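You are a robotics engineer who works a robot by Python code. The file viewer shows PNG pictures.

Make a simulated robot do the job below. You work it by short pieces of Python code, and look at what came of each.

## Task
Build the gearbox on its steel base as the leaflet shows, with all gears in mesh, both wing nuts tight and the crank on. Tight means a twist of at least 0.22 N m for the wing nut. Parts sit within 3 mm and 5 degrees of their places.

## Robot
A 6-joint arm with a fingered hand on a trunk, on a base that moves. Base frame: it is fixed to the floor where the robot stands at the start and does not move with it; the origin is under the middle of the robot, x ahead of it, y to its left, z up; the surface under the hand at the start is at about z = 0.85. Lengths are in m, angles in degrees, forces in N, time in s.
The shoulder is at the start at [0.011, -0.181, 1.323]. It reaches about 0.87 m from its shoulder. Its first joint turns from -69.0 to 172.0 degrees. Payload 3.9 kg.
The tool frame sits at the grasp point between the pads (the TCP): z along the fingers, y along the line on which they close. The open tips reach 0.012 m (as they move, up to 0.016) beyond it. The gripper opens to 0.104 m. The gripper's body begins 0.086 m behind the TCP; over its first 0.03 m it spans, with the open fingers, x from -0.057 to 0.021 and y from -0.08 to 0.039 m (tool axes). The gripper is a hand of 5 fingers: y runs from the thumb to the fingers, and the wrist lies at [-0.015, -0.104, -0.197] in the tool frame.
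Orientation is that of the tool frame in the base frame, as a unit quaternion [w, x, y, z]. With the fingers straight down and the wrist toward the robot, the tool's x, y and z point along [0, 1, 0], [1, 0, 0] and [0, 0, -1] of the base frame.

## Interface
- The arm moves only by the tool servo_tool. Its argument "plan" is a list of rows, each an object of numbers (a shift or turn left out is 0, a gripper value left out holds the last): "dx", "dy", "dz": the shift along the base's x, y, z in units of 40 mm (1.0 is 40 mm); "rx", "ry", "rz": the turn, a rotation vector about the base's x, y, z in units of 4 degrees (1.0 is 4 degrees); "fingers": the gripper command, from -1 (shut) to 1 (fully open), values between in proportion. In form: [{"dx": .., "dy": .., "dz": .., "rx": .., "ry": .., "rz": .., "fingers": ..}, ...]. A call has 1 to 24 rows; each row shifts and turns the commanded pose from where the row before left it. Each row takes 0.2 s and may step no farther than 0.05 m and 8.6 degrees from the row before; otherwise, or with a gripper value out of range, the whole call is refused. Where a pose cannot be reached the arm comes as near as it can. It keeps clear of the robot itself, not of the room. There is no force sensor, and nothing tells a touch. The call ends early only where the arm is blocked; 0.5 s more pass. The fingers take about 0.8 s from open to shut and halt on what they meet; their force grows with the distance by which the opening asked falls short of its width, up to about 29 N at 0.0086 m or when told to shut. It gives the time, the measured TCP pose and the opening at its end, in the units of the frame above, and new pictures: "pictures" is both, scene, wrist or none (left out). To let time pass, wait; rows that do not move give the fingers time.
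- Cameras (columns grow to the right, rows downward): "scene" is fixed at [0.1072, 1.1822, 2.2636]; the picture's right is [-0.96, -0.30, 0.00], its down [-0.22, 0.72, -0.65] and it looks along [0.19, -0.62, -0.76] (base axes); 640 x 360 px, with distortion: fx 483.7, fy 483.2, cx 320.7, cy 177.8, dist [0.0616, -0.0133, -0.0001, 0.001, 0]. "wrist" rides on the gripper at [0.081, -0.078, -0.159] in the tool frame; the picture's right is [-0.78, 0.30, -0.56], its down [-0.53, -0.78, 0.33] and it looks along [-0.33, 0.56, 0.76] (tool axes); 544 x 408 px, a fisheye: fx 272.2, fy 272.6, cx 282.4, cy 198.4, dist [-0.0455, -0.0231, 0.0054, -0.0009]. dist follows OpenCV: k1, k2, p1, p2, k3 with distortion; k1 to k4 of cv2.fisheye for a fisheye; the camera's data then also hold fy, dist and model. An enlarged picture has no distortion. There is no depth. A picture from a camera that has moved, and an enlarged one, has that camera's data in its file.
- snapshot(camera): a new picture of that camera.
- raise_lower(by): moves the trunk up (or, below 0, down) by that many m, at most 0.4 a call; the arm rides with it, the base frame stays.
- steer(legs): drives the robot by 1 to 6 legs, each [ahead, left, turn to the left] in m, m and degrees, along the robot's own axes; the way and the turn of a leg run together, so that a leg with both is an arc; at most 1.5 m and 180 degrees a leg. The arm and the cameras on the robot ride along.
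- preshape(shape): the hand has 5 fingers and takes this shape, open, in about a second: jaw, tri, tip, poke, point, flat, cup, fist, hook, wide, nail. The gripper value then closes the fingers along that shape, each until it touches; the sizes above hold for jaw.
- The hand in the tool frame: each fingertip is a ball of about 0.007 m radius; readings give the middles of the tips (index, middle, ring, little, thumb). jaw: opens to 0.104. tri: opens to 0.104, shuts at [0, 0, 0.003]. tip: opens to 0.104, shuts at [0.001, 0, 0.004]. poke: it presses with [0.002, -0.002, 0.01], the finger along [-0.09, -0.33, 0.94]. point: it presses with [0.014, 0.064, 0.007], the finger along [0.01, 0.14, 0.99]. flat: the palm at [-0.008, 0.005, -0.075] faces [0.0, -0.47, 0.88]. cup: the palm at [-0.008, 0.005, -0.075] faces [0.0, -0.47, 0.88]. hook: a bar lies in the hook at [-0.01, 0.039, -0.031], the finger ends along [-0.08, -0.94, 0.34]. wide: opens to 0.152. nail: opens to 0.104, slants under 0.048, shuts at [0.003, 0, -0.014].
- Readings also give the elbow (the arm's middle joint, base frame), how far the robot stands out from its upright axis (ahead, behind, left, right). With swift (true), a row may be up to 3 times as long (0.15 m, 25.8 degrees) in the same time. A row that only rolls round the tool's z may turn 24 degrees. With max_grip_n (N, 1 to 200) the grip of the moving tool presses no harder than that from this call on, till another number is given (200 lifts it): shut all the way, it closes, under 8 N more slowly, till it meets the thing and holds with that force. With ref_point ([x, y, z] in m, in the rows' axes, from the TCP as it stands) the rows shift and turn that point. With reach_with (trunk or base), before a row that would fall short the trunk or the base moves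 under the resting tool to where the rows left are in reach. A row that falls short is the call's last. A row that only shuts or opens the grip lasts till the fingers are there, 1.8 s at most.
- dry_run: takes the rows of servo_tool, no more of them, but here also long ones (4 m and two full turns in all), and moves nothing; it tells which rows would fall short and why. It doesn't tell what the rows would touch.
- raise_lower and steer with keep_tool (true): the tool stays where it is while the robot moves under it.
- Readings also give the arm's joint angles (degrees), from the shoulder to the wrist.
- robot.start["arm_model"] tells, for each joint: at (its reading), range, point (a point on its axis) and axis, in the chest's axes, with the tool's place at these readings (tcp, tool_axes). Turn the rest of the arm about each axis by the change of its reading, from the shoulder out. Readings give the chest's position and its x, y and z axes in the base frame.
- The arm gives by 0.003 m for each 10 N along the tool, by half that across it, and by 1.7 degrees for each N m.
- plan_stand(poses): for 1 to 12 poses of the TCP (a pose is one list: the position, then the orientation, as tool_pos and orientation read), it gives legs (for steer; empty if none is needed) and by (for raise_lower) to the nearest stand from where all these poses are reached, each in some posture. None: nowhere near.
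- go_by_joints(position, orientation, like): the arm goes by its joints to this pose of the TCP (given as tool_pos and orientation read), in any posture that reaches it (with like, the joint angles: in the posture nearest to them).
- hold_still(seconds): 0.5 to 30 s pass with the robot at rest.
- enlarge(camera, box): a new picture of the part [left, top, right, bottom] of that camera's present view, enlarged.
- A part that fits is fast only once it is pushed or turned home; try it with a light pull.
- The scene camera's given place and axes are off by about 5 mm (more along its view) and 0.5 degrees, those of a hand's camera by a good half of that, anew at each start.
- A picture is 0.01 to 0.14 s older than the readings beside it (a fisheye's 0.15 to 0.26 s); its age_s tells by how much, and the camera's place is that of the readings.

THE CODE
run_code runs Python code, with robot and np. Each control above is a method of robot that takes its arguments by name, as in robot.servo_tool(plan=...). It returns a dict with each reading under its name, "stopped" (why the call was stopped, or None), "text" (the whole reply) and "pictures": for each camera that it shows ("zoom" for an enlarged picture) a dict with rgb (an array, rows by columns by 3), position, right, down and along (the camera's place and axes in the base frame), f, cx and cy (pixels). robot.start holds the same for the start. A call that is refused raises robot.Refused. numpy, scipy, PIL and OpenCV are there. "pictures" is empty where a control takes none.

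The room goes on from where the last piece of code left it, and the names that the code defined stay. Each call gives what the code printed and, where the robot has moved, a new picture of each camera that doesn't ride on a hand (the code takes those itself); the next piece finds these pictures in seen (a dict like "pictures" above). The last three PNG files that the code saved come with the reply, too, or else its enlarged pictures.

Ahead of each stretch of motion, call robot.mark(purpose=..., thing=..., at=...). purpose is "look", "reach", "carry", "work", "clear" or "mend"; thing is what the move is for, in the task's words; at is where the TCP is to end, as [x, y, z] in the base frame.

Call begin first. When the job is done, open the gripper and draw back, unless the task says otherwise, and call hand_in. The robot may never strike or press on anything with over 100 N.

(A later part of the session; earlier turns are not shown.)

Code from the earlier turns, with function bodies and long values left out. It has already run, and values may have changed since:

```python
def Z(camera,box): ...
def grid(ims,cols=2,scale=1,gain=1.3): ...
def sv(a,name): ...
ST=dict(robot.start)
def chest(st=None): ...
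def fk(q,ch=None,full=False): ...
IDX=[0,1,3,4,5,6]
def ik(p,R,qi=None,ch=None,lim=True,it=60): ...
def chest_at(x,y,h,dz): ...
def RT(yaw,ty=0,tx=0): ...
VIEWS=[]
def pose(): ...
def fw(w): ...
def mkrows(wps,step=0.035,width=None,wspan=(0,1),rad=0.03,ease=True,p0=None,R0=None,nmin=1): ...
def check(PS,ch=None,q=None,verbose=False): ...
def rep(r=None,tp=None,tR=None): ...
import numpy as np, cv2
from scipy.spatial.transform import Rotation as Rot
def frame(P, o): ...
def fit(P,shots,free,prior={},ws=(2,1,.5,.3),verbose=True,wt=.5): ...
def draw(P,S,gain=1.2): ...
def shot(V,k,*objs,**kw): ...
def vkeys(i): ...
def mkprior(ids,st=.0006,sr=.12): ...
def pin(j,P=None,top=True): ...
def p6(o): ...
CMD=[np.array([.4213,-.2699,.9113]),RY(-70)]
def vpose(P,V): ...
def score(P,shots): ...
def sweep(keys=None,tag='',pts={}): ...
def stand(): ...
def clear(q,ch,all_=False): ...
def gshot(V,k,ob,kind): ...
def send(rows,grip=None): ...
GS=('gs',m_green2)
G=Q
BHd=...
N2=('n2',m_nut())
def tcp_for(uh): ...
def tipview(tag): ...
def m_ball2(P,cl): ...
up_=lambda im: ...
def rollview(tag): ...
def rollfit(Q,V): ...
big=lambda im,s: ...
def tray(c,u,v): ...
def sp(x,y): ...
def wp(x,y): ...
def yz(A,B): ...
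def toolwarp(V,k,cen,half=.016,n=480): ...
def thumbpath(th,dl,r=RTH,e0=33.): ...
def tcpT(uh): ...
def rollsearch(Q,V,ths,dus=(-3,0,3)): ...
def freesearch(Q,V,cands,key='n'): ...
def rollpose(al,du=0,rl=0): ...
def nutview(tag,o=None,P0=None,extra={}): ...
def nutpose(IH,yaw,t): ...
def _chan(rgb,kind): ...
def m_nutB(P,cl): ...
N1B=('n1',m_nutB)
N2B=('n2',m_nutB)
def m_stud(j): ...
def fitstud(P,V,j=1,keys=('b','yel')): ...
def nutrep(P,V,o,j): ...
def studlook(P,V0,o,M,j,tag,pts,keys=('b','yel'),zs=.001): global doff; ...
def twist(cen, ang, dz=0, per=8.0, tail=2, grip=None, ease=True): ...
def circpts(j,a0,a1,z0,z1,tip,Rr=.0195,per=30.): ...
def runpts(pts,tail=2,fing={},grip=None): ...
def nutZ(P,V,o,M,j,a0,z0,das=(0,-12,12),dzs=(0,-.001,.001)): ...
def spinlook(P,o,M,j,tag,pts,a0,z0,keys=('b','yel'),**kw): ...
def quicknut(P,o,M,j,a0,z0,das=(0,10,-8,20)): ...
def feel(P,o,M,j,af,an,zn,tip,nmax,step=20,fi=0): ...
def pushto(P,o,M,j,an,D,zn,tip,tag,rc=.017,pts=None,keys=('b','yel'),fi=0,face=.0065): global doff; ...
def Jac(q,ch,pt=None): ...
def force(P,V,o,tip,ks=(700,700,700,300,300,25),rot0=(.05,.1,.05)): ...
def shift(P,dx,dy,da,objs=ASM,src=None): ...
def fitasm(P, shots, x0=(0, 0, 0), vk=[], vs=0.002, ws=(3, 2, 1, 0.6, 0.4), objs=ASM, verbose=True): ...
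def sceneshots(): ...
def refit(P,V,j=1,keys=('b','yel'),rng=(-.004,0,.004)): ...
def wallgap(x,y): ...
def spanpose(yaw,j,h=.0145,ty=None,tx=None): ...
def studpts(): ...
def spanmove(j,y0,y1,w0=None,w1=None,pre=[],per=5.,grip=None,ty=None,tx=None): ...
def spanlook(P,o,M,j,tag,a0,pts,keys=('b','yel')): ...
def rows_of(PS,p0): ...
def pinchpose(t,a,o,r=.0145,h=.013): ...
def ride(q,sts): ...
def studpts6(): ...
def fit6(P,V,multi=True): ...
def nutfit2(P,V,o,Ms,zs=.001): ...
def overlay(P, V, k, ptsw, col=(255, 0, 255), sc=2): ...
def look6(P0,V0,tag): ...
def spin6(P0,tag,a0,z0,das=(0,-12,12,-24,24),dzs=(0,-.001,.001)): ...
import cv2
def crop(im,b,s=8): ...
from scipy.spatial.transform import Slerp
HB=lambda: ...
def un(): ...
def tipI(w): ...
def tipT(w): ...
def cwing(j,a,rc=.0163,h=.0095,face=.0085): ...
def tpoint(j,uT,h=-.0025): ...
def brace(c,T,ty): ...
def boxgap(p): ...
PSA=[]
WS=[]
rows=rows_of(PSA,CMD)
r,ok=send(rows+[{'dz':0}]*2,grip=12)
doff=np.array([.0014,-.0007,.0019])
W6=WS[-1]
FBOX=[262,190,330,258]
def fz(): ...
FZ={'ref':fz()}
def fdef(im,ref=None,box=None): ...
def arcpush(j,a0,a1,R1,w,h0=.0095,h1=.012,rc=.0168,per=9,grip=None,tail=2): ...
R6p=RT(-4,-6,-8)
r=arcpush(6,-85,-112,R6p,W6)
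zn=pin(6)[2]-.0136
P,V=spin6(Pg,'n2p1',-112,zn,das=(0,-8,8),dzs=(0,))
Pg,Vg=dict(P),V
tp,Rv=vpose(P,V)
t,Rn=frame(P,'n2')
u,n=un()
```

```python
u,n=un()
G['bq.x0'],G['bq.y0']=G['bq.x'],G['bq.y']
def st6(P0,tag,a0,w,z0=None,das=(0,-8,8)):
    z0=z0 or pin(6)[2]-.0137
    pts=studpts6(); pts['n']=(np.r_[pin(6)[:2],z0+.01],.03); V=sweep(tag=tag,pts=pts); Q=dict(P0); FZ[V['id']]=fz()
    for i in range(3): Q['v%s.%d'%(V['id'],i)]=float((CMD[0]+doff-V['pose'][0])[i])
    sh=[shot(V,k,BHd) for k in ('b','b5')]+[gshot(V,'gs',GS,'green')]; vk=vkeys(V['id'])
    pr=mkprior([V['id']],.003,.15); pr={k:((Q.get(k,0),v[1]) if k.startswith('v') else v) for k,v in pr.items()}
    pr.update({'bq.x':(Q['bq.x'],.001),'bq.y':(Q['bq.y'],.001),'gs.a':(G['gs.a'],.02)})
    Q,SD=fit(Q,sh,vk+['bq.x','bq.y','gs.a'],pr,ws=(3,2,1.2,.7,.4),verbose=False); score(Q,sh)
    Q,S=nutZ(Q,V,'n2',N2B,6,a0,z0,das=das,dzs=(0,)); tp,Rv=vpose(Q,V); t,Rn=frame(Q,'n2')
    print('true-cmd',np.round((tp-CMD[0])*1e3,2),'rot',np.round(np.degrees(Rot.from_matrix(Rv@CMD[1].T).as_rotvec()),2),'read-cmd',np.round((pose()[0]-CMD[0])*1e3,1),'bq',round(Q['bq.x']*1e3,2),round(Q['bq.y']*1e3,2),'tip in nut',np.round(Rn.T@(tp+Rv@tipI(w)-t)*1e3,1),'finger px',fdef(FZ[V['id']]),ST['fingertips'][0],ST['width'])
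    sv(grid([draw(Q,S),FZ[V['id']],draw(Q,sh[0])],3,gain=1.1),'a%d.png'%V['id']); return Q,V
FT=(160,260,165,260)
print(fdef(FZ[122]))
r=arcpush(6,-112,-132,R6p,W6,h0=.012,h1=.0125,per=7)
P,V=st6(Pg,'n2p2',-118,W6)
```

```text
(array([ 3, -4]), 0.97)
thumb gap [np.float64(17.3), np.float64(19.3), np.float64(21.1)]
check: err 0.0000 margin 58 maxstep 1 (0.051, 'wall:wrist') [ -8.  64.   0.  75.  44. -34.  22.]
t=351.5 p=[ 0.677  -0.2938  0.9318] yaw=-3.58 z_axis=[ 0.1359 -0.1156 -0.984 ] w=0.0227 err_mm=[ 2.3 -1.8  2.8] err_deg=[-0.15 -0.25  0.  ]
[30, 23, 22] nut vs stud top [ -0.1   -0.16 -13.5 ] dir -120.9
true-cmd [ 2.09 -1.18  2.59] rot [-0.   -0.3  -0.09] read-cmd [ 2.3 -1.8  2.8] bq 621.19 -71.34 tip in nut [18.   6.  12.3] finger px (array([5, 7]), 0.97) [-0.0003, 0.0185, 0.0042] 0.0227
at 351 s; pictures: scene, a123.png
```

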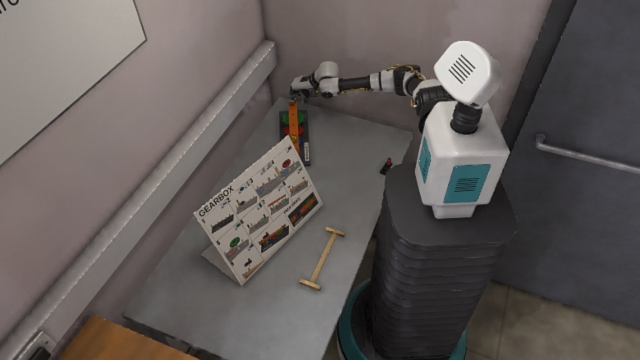

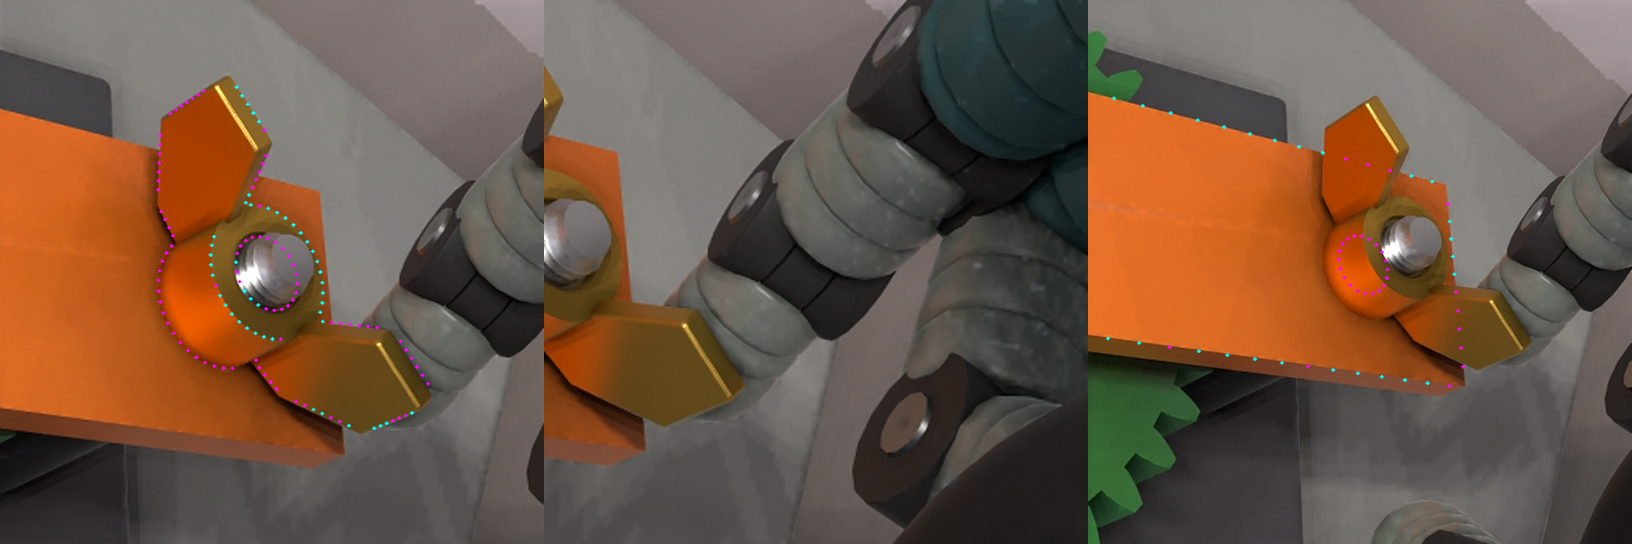

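```python
Pg,Vg=dict(P),V
r=arcpush(6,-132,-152,R6p,W6,h0=.0125,h1=.0125,per=7)
P,V=st6(Pg,'n2p3',-138,W6)
```

```text
thumb gap [np.float64(22.7), np.float64(24.2), np.float64(25.5)]
check: err 0.0000 margin 55 maxstep 1 (0.052, 'wall:wrist') [-11.  65.   0.  77.  43. -32.  26.]
t=352.9 p=[ 0.6709 -0.2917  0.9319] yaw=-3.58 z_axis=[ 0.1373 -0.1142 -0.9839] w=0.0248 err_mm=[ 2.1 -2.5  2.9] err_deg=[-0.07 -0.33  0.01]
[26, 20, 19] nut vs stud top [ -0.09  -0.13 -13.63] dir -135.2
true-cmd [ 2.53 -1.85  3.09] rot [-0.02 -0.37 -0.13] read-cmd [ 2.1 -2.5  2.9] bq 621.14 -71.38 tip in nut [18.4  4.9 12.9] finger px (array([5, 6]), 0.97) [0.0, 0.0201, 0.0048] 0.0248
at 353 s; pictures: scene, a124.png
```

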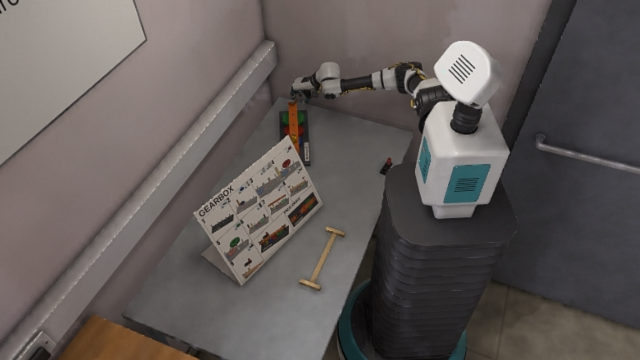

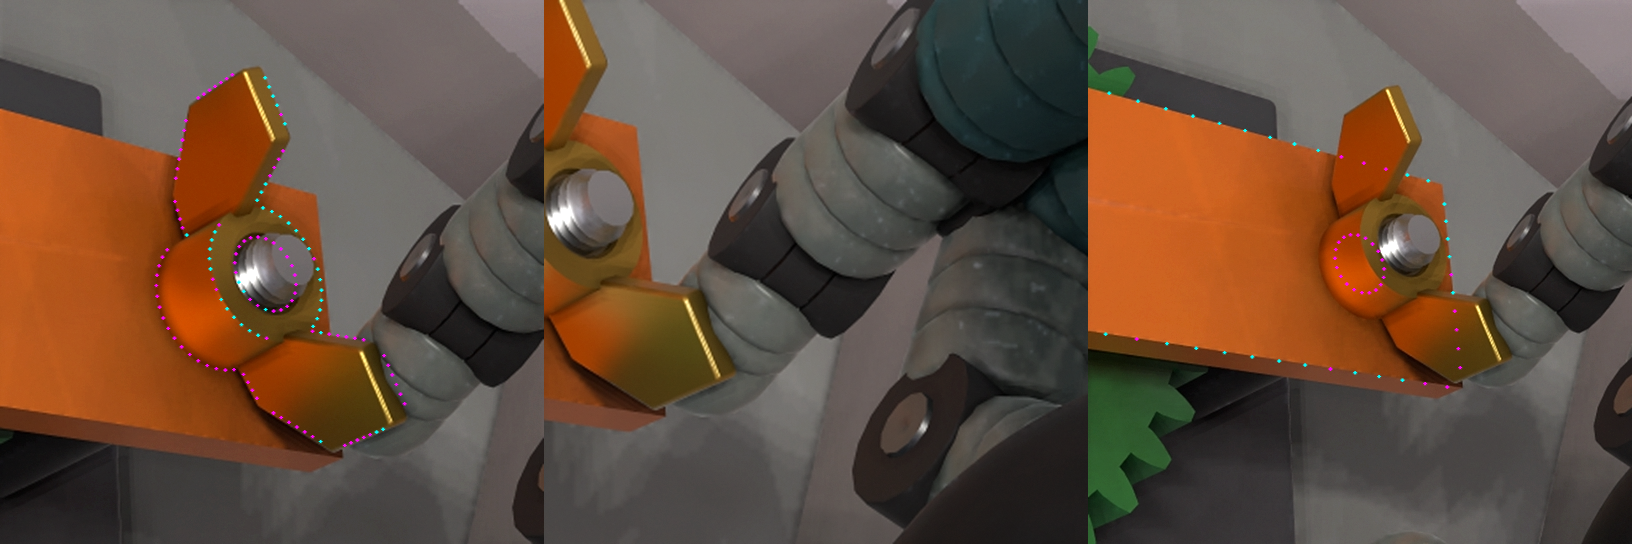

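```python
Pg,Vg=dict(P),V
r=arcpush(6,-152,-172,R6p,W6,h0=.0125,h1=.0122,per=7)
P,V=st6(Pg,'n2p4',-150,W6)
```

```text
thumb gap [np.float64(26.6), np.float64(27.4), np.float64(28.0)]
check: err 0.0000 margin 52 maxstep 1 (0.052, 'wall:elbow') [-14.  66.   0.  79.  41. -31.  30.]
t=354.3 p=[ 0.6665 -0.2877  0.9311] yaw=-3.83 z_axis=[ 0.1371 -0.1174 -0.9836] w=0.023 err_mm=[ 2.3 -3.1  2.4] err_deg=[-0.22 -0.35 -0.24]
[29, 23, 23] nut vs stud top [ -0.04  -0.14 -13.61] dir -149.3
true-cmd [ 2.57 -2.98  3.54] rot [-0.17 -0.3  -0.34] read-cmd [ 2.3 -3.1  2.4] bq 621.15 -71.32 tip in nut [18.9  3.9 13.1] finger px (array([6, 3]), 0.96) [0.0009, 0.0208, 0.0052] 0.023
at 354 s; pictures: scene, a125.png
```

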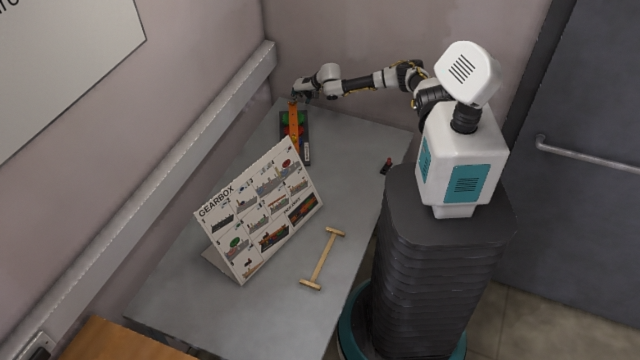

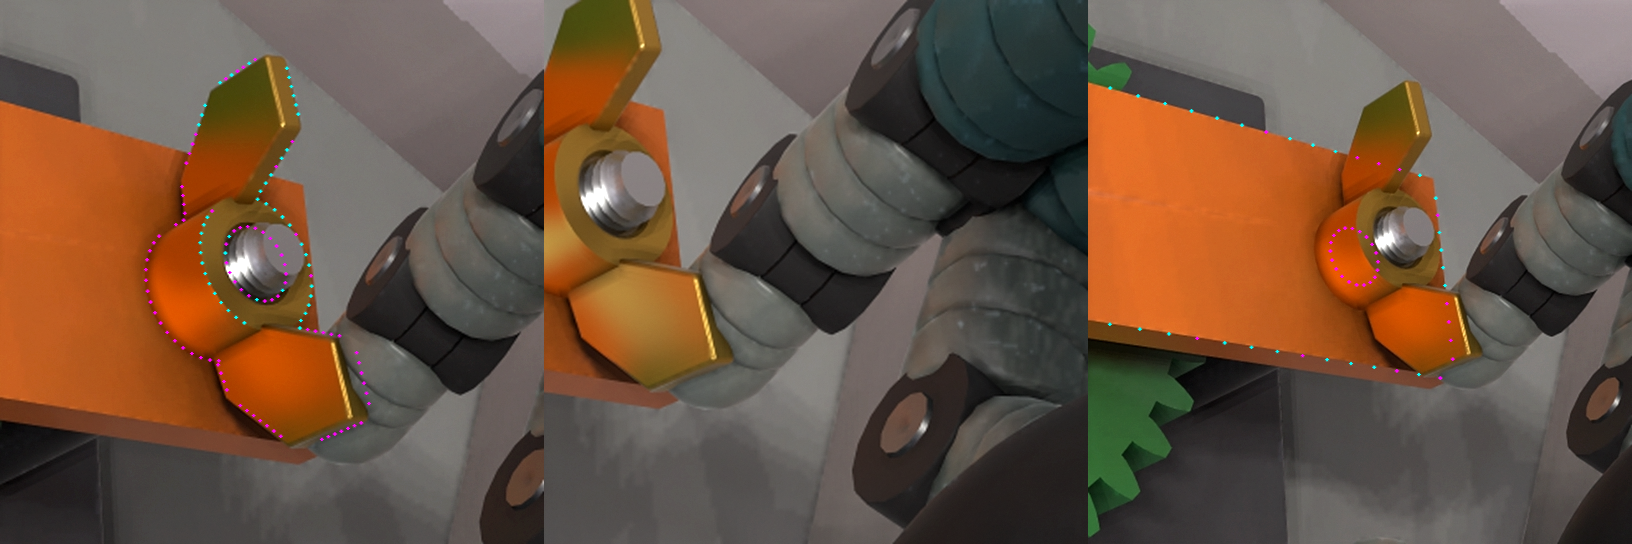

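```python
Pg,Vg=dict(P),V
doff=np.array([.0015,-.0010,.0020])
force(P,V,'n2',tipI(W6),rot0=(0,-.25,-.05))
def push6(a,D,rc=.0175,h=.012,n=3):
    c=cwing(6,a,rc,h,face=.0067-D); p=c-CMD[1]@tipI(W6)-doff
    return runpts([CMD[0]+(p-CMD[0])*f for f in np.linspace(0,1,n+1)[1:]],tail=2)
r=push6(-165,.0076)
P,V=st6(Pg,'n2p5',-165,W6); force(P,V,'n2',tipI(W6),rot0=(0,-.25,-.05))
```

```text
F radial,normal,up [-1.   5.2  0.1] obs [ 1.1 -2.   1.5] [-0.17 -0.05 -0.29] pred [ 0.8 -1.6  1.5] [-0.32 -0.08  0.05]
check: err 0.0000 margin 51 maxstep 2 (0.051, 'wall:elbow') [-15.  66.   0.  80.  39. -32.  33.]
t=355.6 p=[ 0.6641 -0.2842  0.931 ] yaw=-4.31 z_axis=[ 0.1336 -0.1206 -0.9837] w=0.0239 err_mm=[ 1.7 -7.   2.6] err_deg=[-0.35 -0.21 -0.75]
[2, 0, 0] nut vs stud top [ -0.    -0.01 -14.1 ] dir -165.0
true-cmd [0.13 0.34 3.98] rot [-0.37 -0.29 -0.79] read-cmd [ 1.7 -7.   2.6] bq 621.77 -71.14 tip in nut [18.6 -2.3 13.7] finger px (array([6, 5]), 0.97) [-0.0002, 0.0203, 0.0046] 0.0239
F radial,normal,up [ 0.3 -0.4  1. ] obs [-1.4  1.3  2. ] [-0.37 -0.04 -0.74] pred [0.4 0.1 0.5] [ 0.   -0.06  0.02]
at 356 s; pictures: scene, a126.png
```

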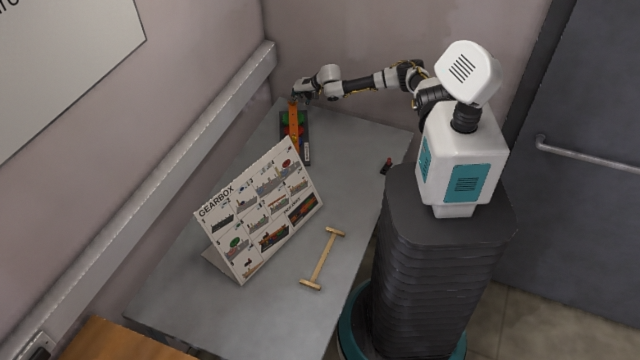

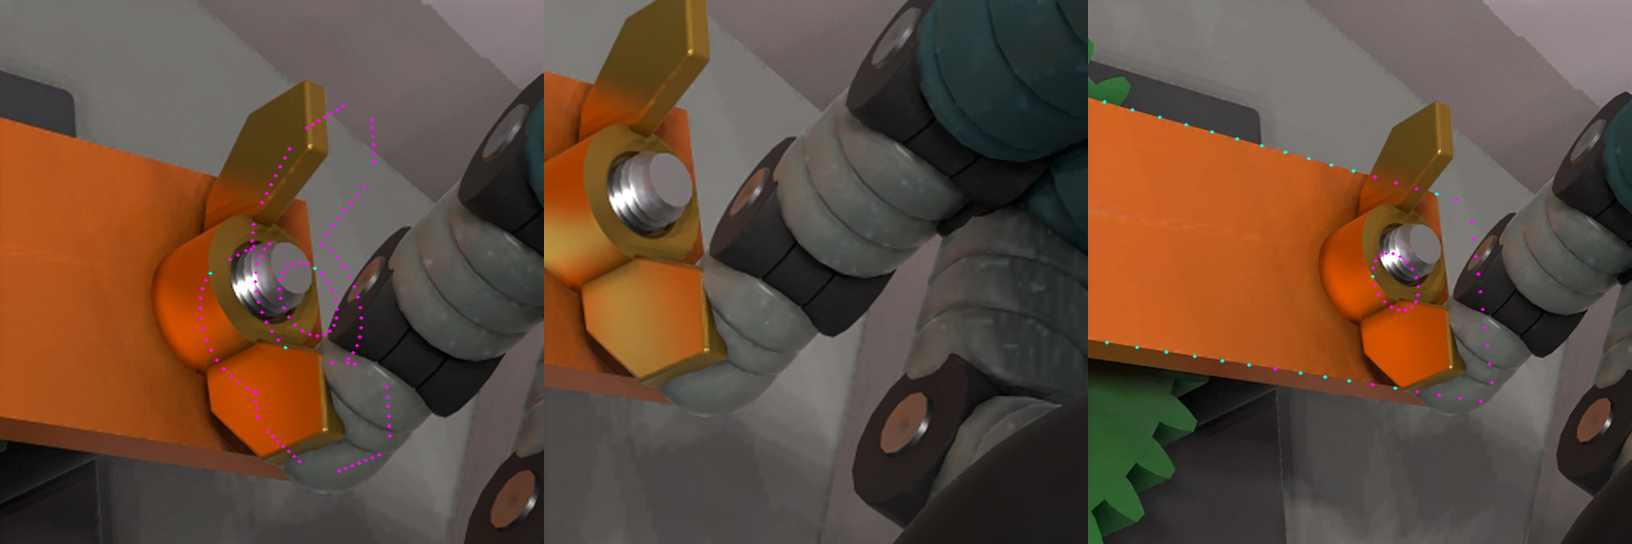

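```python
def an6(P0,V,a0,w,z0=None,das=(0,-8,8)):
    z0=z0 or pin(6)[2]-.0137; Q=dict(P0); vk=vkeys(V['id'])
    for i in range(3): Q[vk[i]]=float((np.array(V['st']['tool_pos'])+[.0003,.0002,.0006]-V['pose'][0])[i])
    sh=[shot(V,k,BHd) for k in ('b','b5')]+[gshot(V,'gs',GS,'green')]
    pr=mkprior([V['id']],.003,.15); pr={k:((Q.get(k,0),v[1]) if k.startswith('v') else v) for k,v in pr.items()}
    pr.update({'bq.x':(Q['bq.x'],.001),'bq.y':(Q['bq.y'],.001),'gs.a':(G['gs.a'],.02)})
    Q,SD=fit(Q,sh,vk+['bq.x','bq.y','gs.a'],pr,ws=(3,2,1.2,.7,.4),verbose=False); print('score',score(Q,sh))
    Q,S=nutZ(Q,V,'n2',N2B,6,a0,z0,das=das,dzs=(0,)); tp,Rv=vpose(Q,V); t,Rn=frame(Q,'n2')
    print('true-cmd',np.round((tp-CMD[0])*1e3,2),'rot',np.round(np.degrees(Rot.from_matrix(Rv@CMD[1].T).as_rotvec()),2),'read-cmd',np.round((pose()[0]-CMD[0])*1e3,1),'bq',round(Q['bq.x']*1e3,2),round(Q['bq.y']*1e3,2),'tip in nut',np.round(Rn.T@(tp+Rv@tipI(w)-t)*1e3,1),'finger px',fdef(FZ[V['id']]),ST['fingertips'][0],ST['width'])
    sv(grid([draw(Q,S),FZ[V['id']],draw(Q,sh[0])],3,gain=1.1),'a%d_.png'%V['id']); return Q
def st6(P0,tag,a0,w,**kw):
    pts=studpts6(); pts['n']=(np.r_[pin(6)[:2],pin(6)[2]-.004],.03); V=sweep(tag=tag,pts=pts); FZ[V['id']]=fz(); return an6(P0,V,a0,w,**kw),V
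P=an6(Pg,V,-157,W6); force(P,V,'n2',tipI(W6),rot0=(0,-.25,-.05))
```

```text
score 246
[22, 18, 15] nut vs stud top [  0.    -0.06 -13.69] dir -163.2
true-cmd [ 2.75 -7.04  3.39] rot [-0.45 -0.31 -0.68] read-cmd [ 1.7 -7.   2.6] bq 621.18 -71.26 tip in nut [18.1  4.8 12.7] finger px (array([6, 5]), 0.97) [-0.0002, 0.0203, 0.0046] 0.0239
F radial,normal,up [-2.3 11.4 -0.4] obs [ 1.2 -6.   1.4] [-0.45 -0.06 -0.63] pred [ 0.3 -4.8  1.7] [-0.89  0.09  0.05]
at 356 s; pictures: a126_.png
```

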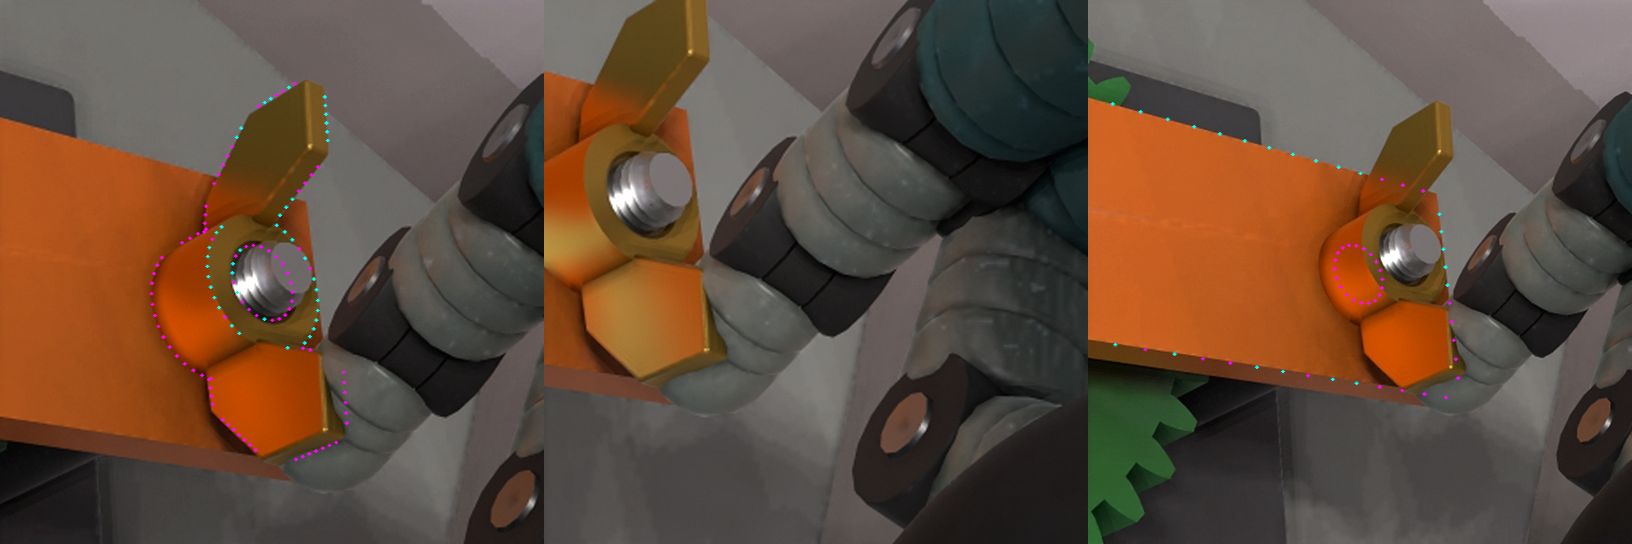

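```python
Pg,Vg=dict(P),V
r=push6(-177,.0112,rc=.017,h=.0115)
P,V=st6(Pg,'n2p6',-174,W6); force(P,V,'n2',tipI(W6),rot0=(0,-.25,-.05))
```

```text
check: err 0.0000 margin 52 maxstep 3 (0.051, 'wall:elbow') [-14.  65.   0.  81.  38. -33.  33.]
t=357.1 p=[ 0.6653 -0.2811  0.9315] yaw=-4.64 z_axis=[ 0.1345 -0.1252 -0.983 ] w=0.0222 err_mm=[  3.  -11.2   3.6] err_deg=[-0.57 -0.3  -1.08]
score 247
[23, 20, 11] nut vs stud top [ -0.03  -0.06 -14.02] dir -178.4
true-cmd [  2.27 -10.79   4.65] rot [-0.63 -0.32 -1.18] read-cmd [  3.  -11.2   3.6] bq 621.11 -71.25 tip in nut [16.6  6.  13.8] finger px (array([-5, 28]), 0.88) [0.0, 0.0145, 0.003] 0.0222
F radial,normal,up [-4.9 15.6  1.2] obs [ 0.8 -9.8  2.7] [-0.63 -0.07 -1.13] pred [ 0.2 -7.6  2.3] [-1.43  0.22  0.06]
at 357 s; pictures: scene, a127_.png
```

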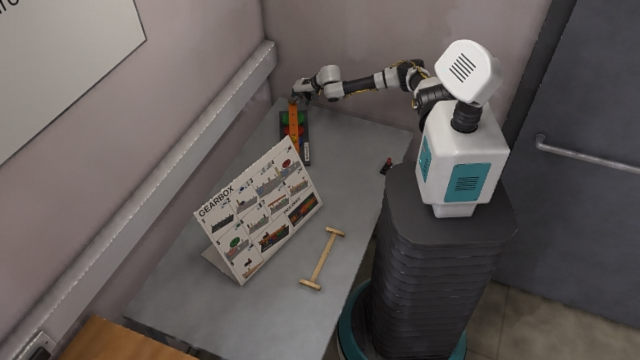

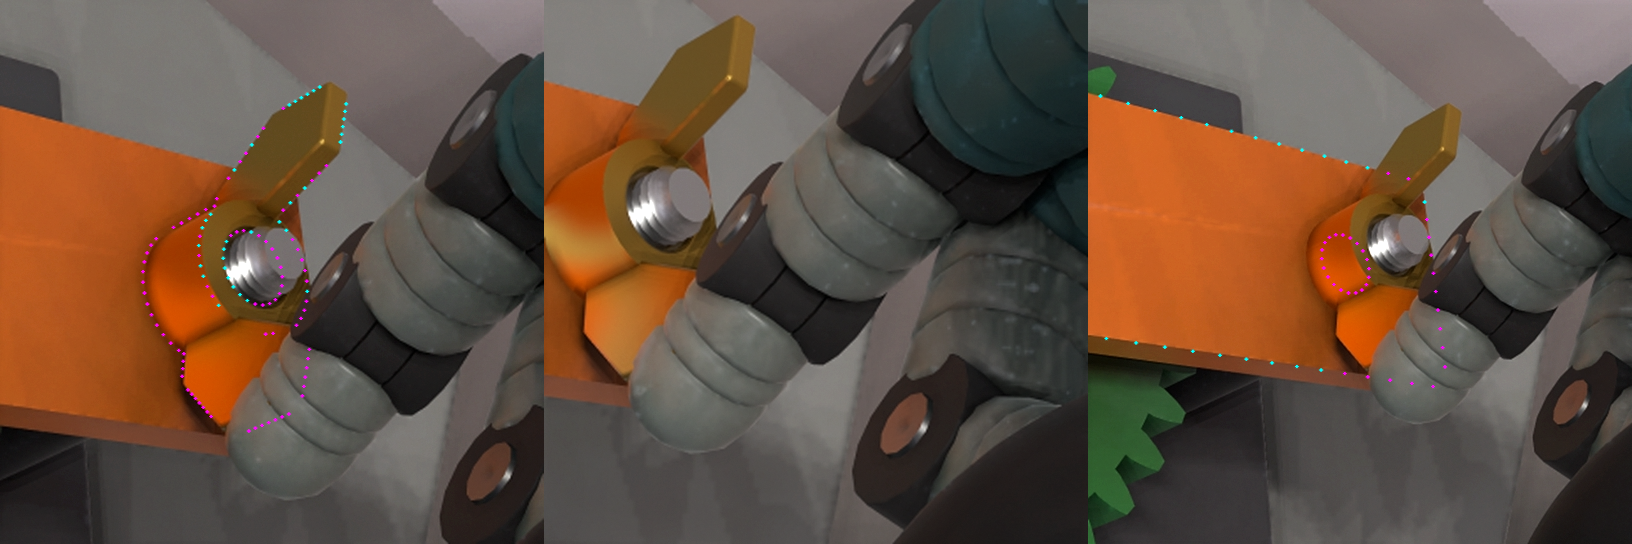

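```python
Pg,Vg=dict(P),V
ch=chest()
cm={122:cwing(6,-112,.0168,.012)-R6p@tipI(W6)-np.array([.0014,-.0007,.0019]),123:cwing(6,-132,.0168,.0125)-R6p@tipI(W6)-np.array([.0014,-.0007,.0019]),124:cwing(6,-152,.0168,.0125)-R6p@tipI(W6)-np.array([.0014,-.0007,.0019]),125:cwing(6,-172,.0168,.0122)-R6p@tipI(W6)-np.array([.0014,-.0007,.0019]),126:cwing(6,-165,.0175,.012,face=.0067-.0076)-R6p@tipI(W6)-doff,127:CMD[0]}
an_={122:-99,123:-121,124:-135,125:-149,126:-163,127:-178}
for v,c in cm.items():
    st=VIEWS[v]['st']; qm=np.array(st['joint angles'],float); ch_=(np.array(st['chest position']),np.array(st['chest axes']).T); qc,e=ik(c,R6p,qm,ch)
    a=np.radians(an_[v]); Fd=np.array([-np.sin(a),np.cos(a),0]); pp,RR=fk(qm,ch)[:2]; Jt,_=Jac(qm,ch,pp+RR@tipI(W6))
    print(v,'dq',np.round((qm-qc)[IDX],2),'tau/N',np.round(Jt[:3].T@Fd,3),st['chest position'],st['chest axes'][0],st['robot x, y, heading'])
q_s=np.array(robot.start['joint angles'],float); chs=(np.array(robot.start['chest position']),np.array(robot.start['chest axes']).T)
J,_=Jac(q_s,chs); Cm=J@np.diag(1/np.array((700,700,700,300,300,25.)))@J.T; print(np.round(np.diag(Cm)[:3]*1e3,3),np.round(np.degrees(np.diag(Cm)[3:]),2))
print(robot.start['arm_model'])
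```

```text
122 dq [-1.26  1.08  0.57  0.3   0.89  1.26] tau/N [ 0.34   0.218  0.081 -0.052  0.158  0.007] [0.0248, 0.1949, 1.3229] [0.9347, 0.3554, -0.0019] [0.0558, 0.2086, 20.7]
123 dq [-0.95  1.03  0.42  0.27  0.78  1.12] tau/N [ 0.242  0.304 -0.124 -0.09   0.095 -0.003] [0.0248, 0.1949, 1.323] [0.9347, 0.3554, -0.0019] [0.0558, 0.2086, 20.7]
124 dq [-1.01  1.1   0.25  0.09  0.9   1.25] tau/N [ 0.161  0.315 -0.256 -0.101  0.036 -0.009] [0.0249, 0.1949, 1.3229] [0.9347, 0.3554, -0.0019] [0.0558, 0.2086, 20.7]
125 dq [-1.05  1.22  0.07 -0.27  0.79  1.66] tau/N [ 0.07   0.294 -0.368 -0.1   -0.028 -0.015] [0.0248, 0.1949, 1.323] [0.9347, 0.3554, -0.0019] [0.0558, 0.2086, 20.7]
126 dq [-0.75  1.16 -0.21 -0.59  0.56  1.77] tau/N [-0.024  0.259 -0.445 -0.095 -0.085 -0.02 ] [0.0241, 0.1946, 1.3234] [0.9348, 0.3551, -0.0014] [0.0558, 0.2085, 20.7]
127 dq [-1.3   1.73 -0.12 -1.12  0.64  3.01] tau/N [-0.124  0.204 -0.495 -0.083 -0.138 -0.024] [0.0251, 0.1918, 1.3237] [0.9348, 0.3551, -0.0006] [0.0558, 0.2085, 20.7]
[0.268 0.345 0.323] [0.96 0.35 1.62]
{'at': [15.91, 18.13, 0.0, 136.79, -161.72, 113.42, -165.8], 'range': [[-66.0, 170.0], [-23.0, 147.0], [0.0, 0.0], [2.0, 144.0], [-164.0, 164.0], [-115.0, 115.0], [-172.0, 172.0]], 'point': [[0.0395, -0.1085, 0.0013], [0.0395, -0.1782, 0.0015], [0.0654, -0.2093, -0.0892], [0.1545, -0.2819, -0.2925], [0.2262, -0.2661, -0.2224], [0.3107, -0.1591, -0.056], [0.3439, -0.1594, -0.0998]], 'axis': [[0.0, -1.0, 0.0023], [-0.9616, -0.0006, -0.2745], [0.0, 0.0, 0.0], [-0.0854, -0.9497, 0.3014], [0.4682, 0.2288, 0.8535], [-0.1947, 0.9689, -0.1529], [0.6047, -0.0041, -0.7964]], 'slides': [False, False, False, False, False, False, False], 'tcp': [0.4159, -0.1451, -0.2529], 'tool_axes': [[0.0007, 1.0, -0.0047], [1.0, -0.0007, 0.0036], [0.0036,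 -0.0047, -1.0]]}
at 357 s; pictures: none, as the robot has not moved
```

```python
R6q=RT(-20,-2,-8); sl=Slerp([0,1],Rot.from_matrix([CMD[1],R6q]))
c0=CMD[0]+doff+CMD[1]@tipI(W6); c1=cwing(6,-178,.0158,.0115,face=.0067); c2=cwing(6,-189,.0165,.011,face=.0067-.0130)
PS=[]
for f,g in [(.35,.15),(.75,.45),(1,.8),(1,1)]:
    R=sl(g).as_matrix(); PS.append((c0+(c1-c0)*f-R@tipI(W6)-doff,R))
for f in (.25,.5,.7,.87,1): PS.append((c1+(c2-c1)*f-R6q@tipI(W6)-doff,R6q))
assert check(PS)
r,ok=send(rows_of(PS,CMD)+[{'dz':0}]*2)
if ok: CMD[:]=PS[-1]
rep(r,*CMD)
P,V=st6(Pg,'n2p7',-186,W6); force(P,V,'n2',tipI(W6),rot0=(0,-.25,-.05)); print(ST['chest position'])
```

```text
check: err 0.0000 margin 52 maxstep 6 (0.05, 'wall:elbow') [ -9.  60.   0.  83.  24. -45.  53.]
t=359.5 p=[ 0.6639 -0.2735  0.9303] yaw=-21.25 z_axis=[ 0.1135 -0.0988 -0.9886] w=0.0247 err_mm=[ -1.8 -13.3   2.8] err_deg=[-0.91  0.19 -1.45]
score 268
[20, 16, 15] nut vs stud top [  0.06  -0.03 -13.72] dir -178.4
true-cmd [ -2.06 -13.6    3.24] rot [-0.9   0.14 -1.38] read-cmd [ -1.8 -13.3   2.8] bq 621.16 -71.21 tip in nut [19.2  3.6 11.6] finger px (array([7, 3]), 0.97) [-0.0001, 0.0199, 0.004] 0.0247
F radial,normal,up [-4.9 21.8 -2.6] obs [ -3.6 -12.6   1.2] [-0.9   0.39 -1.33] pred [ -2.5 -10.9   0.4] [-1.78  0.79 -0.25]
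[0.0236, 0.1897, 1.3241]
at 360 s; pictures: scene, a128_.png
```

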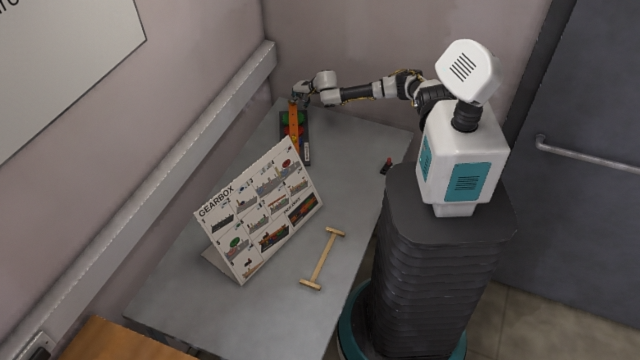

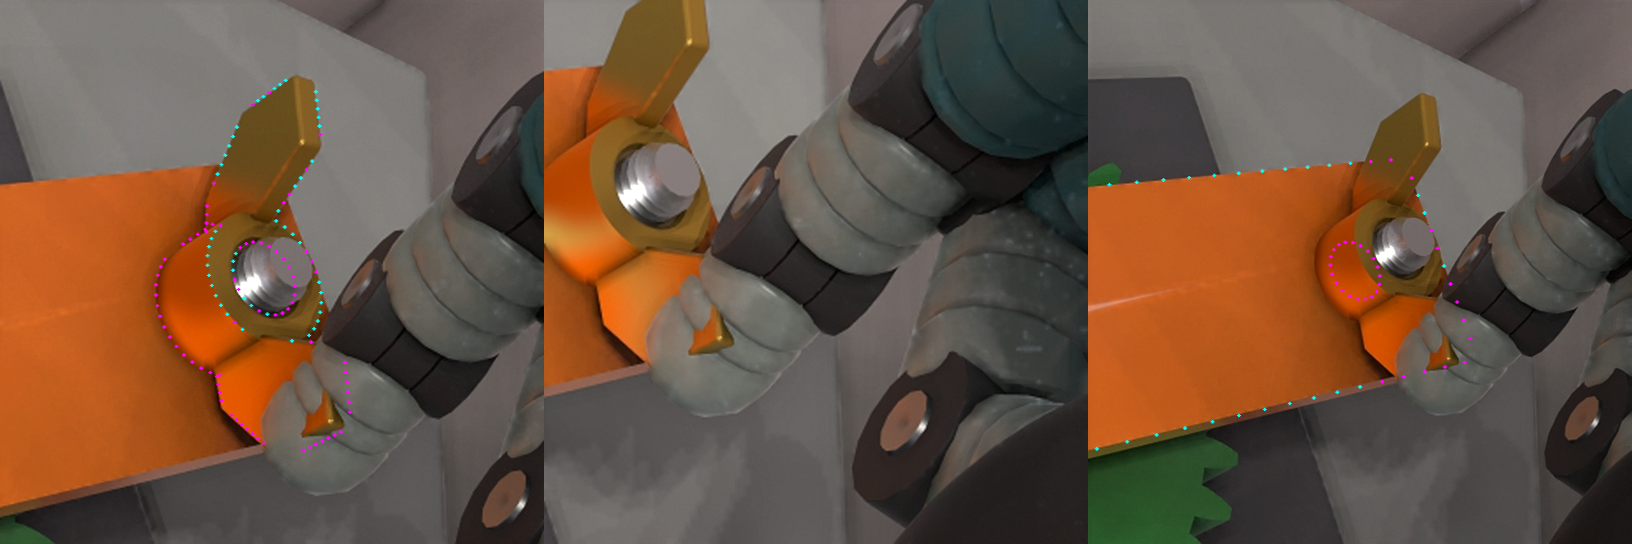

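```python
G.update({'n2.x':pin(6)[0],'n2.y':pin(6)[1],'n2.z':pin(6)[2]-.0138,'n2.a':np.radians(-178.4),'n2.rx':0,'n2.ry':0})
ch=chest_at(*stand()); qn=np.array(ST['joint angles'],float)
for uT in (.012,.016,.020):
  for ty in (-6,-10,-14):
    p,R,w,yaw,tl=brace(cwing(1,-66,.0165,.010),tpoint(1,uT,-.0035),ty); o=''
    for dz in (0,.045):
        q,e=ik(p+[0,0,dz],R,np.array([10,30,0,90,20,-50,10.]),ch); o+=' %s %.4f %s'%(np.round(q),e,clear(q,ch))
    print(uT,ty,round(w,4),round(yaw,1),round(tl,1),o)
```

```text
0.012 -6 0.0227 13.9 21.7  [-22.  42.   0. 110.  -3. -34.  44.] 0.0000 (0.091, 'leaf:cam') [-27.  54.   0. 116.  -4. -38.  57.] 0.0000 (0.059, 'wall:elbow')
0.012 -10 0.0227 13.9 21.7  [-21.  38.   0. 110.  -7. -38.  41.] 0.0000 (0.081, 'leaf:cam') [-23.  48.   0. 117.  -5. -43.  48.] 0.0000 (0.079, 'wall:elbow')
0.012 -14 0.0227 13.9 21.7  [-19.  34.   0. 110. -12. -41.  37.] 0.0000 (0.071, 'leaf:cam') [-20.  42.   0. 118.  -8. -48.  41.] 0.0000 (0.081, 'leaf:cam')
0.016 -6 0.0224 20.7 21.9  [-25.  48.   0. 109.   3. -27.  41.] 0.0000 (0.077, 'wall:elbow') [-32.  63.   0. 113.  -8. -27.  67.] 0.0000 (0.036, 'wall:elbow')
0.016 -10 0.0224 20.7 21.9  [-23.  44.   0. 110.  -2. -31.  39.] 0.0000 (0.09, 'wall:elbow') [-29.  57.   0. 115.  -5. -33.  55.] 0.0000 (0.05, 'wall:elbow')
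0.016 -14 0.0224 20.7 21.9  [-22.  40.   0. 110.  -7. -34.  36.] 0.0000 (0.086, 'leaf:hand') [-25.  50.   0. 116.  -6. -39.  46.] 0.0000 (0.069, 'wall:elbow')
0.02 -6 0.0227 27.5 21.7  [-27.  53.   0. 108.  12. -20.  34.] 0.0000 (0.062, 'wall:elbow') [-39.  76.   0. 104. -34. -14. 101.] 0.0015 (0.025, 'wall:elbow')
0.02 -10 0.0227 27.5 21.7  [-26.  49.   0. 108.   5. -24.  35.] 0.0000 (0.071, 'wall:elbow') [-35.  67.   0. 110. -13. -22.  69.] 0.0000 (0.03, 'wall:elbow')
0.02 -14 0.0227 27.5 21.7  [-24.  46.   0. 109.  -1. -27.  34.] 0.0000 (0.083, 'wall:elbow') [-31.  60.   0. 113.  -8. -28.  55.] 0.0000 (0.042, 'wall:elbow')
at 360 s; pictures: none, as the robot has not moved
```

```python
T1=tpoint(1,.015,-.0035); pB,RB,wB,_,_=brace(cwing(1,-62,.0165,.0105),T1,-13); print(pB,wB)
c0=CMD[0]+doff+CMD[1]@tipI(W6); c1=cwing(6,-178,.018,.013,face=.0105)
PSa=[(c0+(c1-c0)*f-CMD[1]@tipI(W6)-doff,CMD[1]) for f in (.25,.6,.9)]+[(c1+[0,0,.004]-CMD[1]@tipI(W6)-doff,CMD[1]),(c1+[-.001,-.001,.016]-CMD[1]@tipI(W6)-doff,CMD[1])]
d1=np.array([0,.001,.001])
wps=[(PSa[-1][0]+[-.008,.012,.022],RT(-14,-5,-9)),(np.array([.625,-.15,.985]),RT(4,-11,-14)),(pB+[0,-.01,.056]-d1,RT(15,-13,-18)),(pB+[0,0,.034]-d1,RB)]
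rb,PSb=mkrows(wps,p0=PSa[-1][0],R0=PSa[-1][1],width=.042,step=.035,rad=.03)
assert check(PSa+PSb)
for p,R in PSb: print(p,'thumb z %.3f index z %.3f'%((p+R@tipT(.042))[2]-.007,(p+R@tipI(.042))[2]-.007),'dist to shaft',np.round([np.hypot(*((p+R@x)-pin(2))[:2]) for x in (tipT(.042),tipI(.042))],3))
```

```text
[ 0.6004 -0.0385  0.9238] 0.023646942668458702
check: err 0.0675 margin 4 maxstep 26 (0.021, 'wall:elbow') [-62. 106.   0. 108. -37. -46. 134.]
Traceback (most recent call last):
  File "code260", line 8, in <module>
    assert check(PSa+PSb)
           ~~~~~^^^^^^^^^
AssertionError
at 360 s; pictures: none, as the robot has not moved
```

```python
def trial(wps,verbose=False):
    rb,PSb=mkrows(wps,p0=PSa[-1][0],R0=PSa[-1][1],width=.042,step=.035,rad=.03); ok=check(PSa+PSb,verbose=verbose); return rb,PSb,ok
wps=[(PSa[-1][0]+[-.006,.012,.016],RT(-16,-5,-6)),(np.array([.635,-.15,.973]),RT(0,-12,-4)),(np.array([.612,-.07,.975]),RT(10,-14,-9)),(pB+[0,0,.046]-d1,RT(15,-14,-14)),(pB+[0,0,.03]-d1,RT(17.5,-13.5,-19))]
rb,PSb,ok=trial(wps,True)
for p,R in PSb: print(p,'thumb z %.3f index z %.3f'%((p+R@tipT(.042))[2]-.007,(p+R@tipI(.042))[2]-.007),'dist to shaft',np.round([np.hypot(*((p+R@x)-pin(2))[:2]) for x in (tipT(.042),tipI(.042))],3))
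```

```text
[ 0.6651 -0.2652  0.928 ] [ -9.  60.   0.  82.  24. -45.  52.] 0.0 (0.065, 'wall:elbow')
[ 0.6643 -0.2722  0.9287] [ -9.  61.   0.  82.  25. -43.  52.] 0.0 (0.062, 'wall:elbow')
[ 0.6636 -0.2781  0.9293] [-10.  61.   0.  81.  26. -43.  52.] 0.0 (0.06, 'wall:elbow')
[ 0.6634 -0.2801  0.9335] [-11.  63.   0.  81.  27. -42.  53.] 0.0 (0.056, 'wall:elbow')
[ 0.6624 -0.2811  0.9455] [-14.  66.   0.  83.  28. -42.  56.] 0.0 (0.047, 'wall:elbow')
[ 0.6624 -0.2811  0.9455] [-14.  66.   0.  83.  28. -42.  56.] 0.0 (0.047, 'wall:elbow')
[ 0.6597 -0.2758  0.9526] [-16.  68.   0.  85.  30. -43.  56.] 0.0 (0.042, 'wall:elbow')
[ 0.6549 -0.2604  0.9622] [-19.  72.   0.  89.  31. -43.  57.] 0.0 (0.035, 'wall:elbow')
[ 0.649  -0.2278  0.9655] [-20.  72.   0.  95.  29. -46.  56.] 0.0 (0.034, 'wall:elbow')
[ 0.6431 -0.195   0.9687] [-18.  69.   0. 100.  27. -51.  51.] 0.0 (0.039, 'wall:elbow')
[ 0.6369 -0.1623  0.9716] [-14.  64.   0. 104.  25. -57.  45.] 0.0 (0.05, 'wall:elbow')
[ 0.6291 -0.1298  0.9735] [-13.  60.   0. 109.  21. -60.  40.] 0.0 (0.06, 'wall:elbow')
[ 0.6199 -0.0976  0.9743] [-13.  55.   0. 113.  17. -61.  37.] 0.0 (0.071, 'wall:elbow')
[ 0.6106 -0.0668  0.9738] [-13.  50.   0. 116.  13. -60.  33.] 0.0 (0.079, 'leaf:cam')
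[ 0.6016 -0.0428  0.9679] [-16.  47.   0. 118.   8. -54.  31.] 0.0 (0.086, 'leaf:cam')
[ 0.6004 -0.0395  0.9581] [-20.  47.   0. 116.   5. -46.  33.] 0.0 (0.083, 'wall:elbow')
[ 0.6004 -0.0395  0.9528] [-21.  47.   0. 115.   3. -41.  34.] 0.0 (0.08, 'wall:elbow')
check: err 0.0000 margin 26 maxstep 8 (0.034, 'wall:elbow') [-21.  47.   0. 115.   3. -41.  34.]
[ 0.6624 -0.2811  0.9455] thumb z 0.931 index z 0.938 dist to shaft [0.203 0.231]
[ 0.6597 -0.2758  0.9526] thumb z 0.938 index z 0.945 dist to shaft [0.198 0.224]
[ 0.6549 -0.2604  0.9622] thumb z 0.949 index z 0.954 dist to shaft [0.184 0.207]
[ 0.649  -0.2278  0.9655] thumb z 0.952 index z 0.957 dist to shaft [0.154 0.172]
[ 0.6431 -0.195   0.9687] thumb z 0.956 index z 0.960 dist to shaft [0.124 0.138]
[ 0.6369 -0.1623  0.9716] thumb z 0.959 index z 0.963 dist to shaft [0.094 0.103]
[ 0.6291 -0.1298  0.9735] thumb z 0.961 index z 0.965 dist to shaft [0.066 0.069]
[ 0.6199 -0.0976  0.9743] thumb z 0.961 index z 0.967 dist to shaft [0.043 0.037]
[ 0.6106 -0.0668  0.9738] thumb z 0.959 index z 0.967 dist to shaft [0.037 0.019]
[ 0.6016 -0.0428  0.9679] thumb z 0.951 index z 0.963 dist to shaft [0.047 0.035]
[ 0.6004 -0.0395  0.9581] thumb z 0.940 index z 0.955 dist to shaft [0.048 0.039]
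[ 0.6004 -0.0395  0.9528] thumb z 0.934 index z 0.951 dist to shaft [0.048 0.04 ]
at 360 s; pictures: none, as the robot has not moved
```

```python
robot.mark(purpose='clear',thing='wing nut 2',at=[float(x) for x in PSa[-1][0]])
r,ok=send(rows_of(PSa,CMD),grip=200)
if ok:
    CMD[:]=PSa[-1]
    robot.mark(purpose='reach',thing='wing nut 1',at=[float(x) for x in pB])
    r,ok=send(rb+[{'dz':0}]*2)
    if ok: CMD[:]=PSb[-1]
rep(r,*CMD); print(ST['joint angles'],ST['fingertips'])
V=sweep(tag='n1pre',pts=studpts()); print(V['z'].keys())
G.update({'n1.x':pin(1)[0],'n1.y':pin(1)[1],'n1.z':pin(1)[2]-.0139,'n1.a':np.radians(119),'n1.rx':0,'n1.ry':0})
P,sh=refit(dict(G),V,1); P,S=nutZ(P,V,'n1',N1B,1,119,pin(1)[2]-.0139,dzs=(0,))
sv(grid([V['full']['rgb'],draw(P,S),S['p']['rgb']]+[draw(P,s) for s in sh],3),'n1p.png')
```

```text
t=363.8 p=[ 0.6001 -0.0405  0.9554] yaw=19.80 z_axis=[ 0.3809 -0.1121 -0.9178] w=0.0429 err_mm=[-0.3 -1.   2.6] err_deg=[ 0.01 -0.25  0.04]
[-23.3, 50.3, 0.0, 116.0, 1.4, -40.3, 38.7] [[-0.0008, 0.0285, 0.0037], [-0.0096, -0.0046, -0.0463], [-0.0251, -0.0071, -0.0566], [-0.0349, -0.0075, -0.0622], [0.0001, -0.0282, 0.0033]]
dict_keys(['label', 'b', 'yel', 'st', 'n'])
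[61, 56, 56, 33]
v129.0=-0.47(0.30) v129.1=2.17(0.19) v129.2=1.28(0.29) v129.3=0.13(0.11) v129.4=0.04(0.13) v129.5=-0.14(0.12)
true-cmd [-0.8101  1.501   4.2686]
[32, 31, 10] nut vs stud top [ -0.07  -0.25 -14.31] dir 119.8
at 364 s; pictures: scene, n1p.png
```

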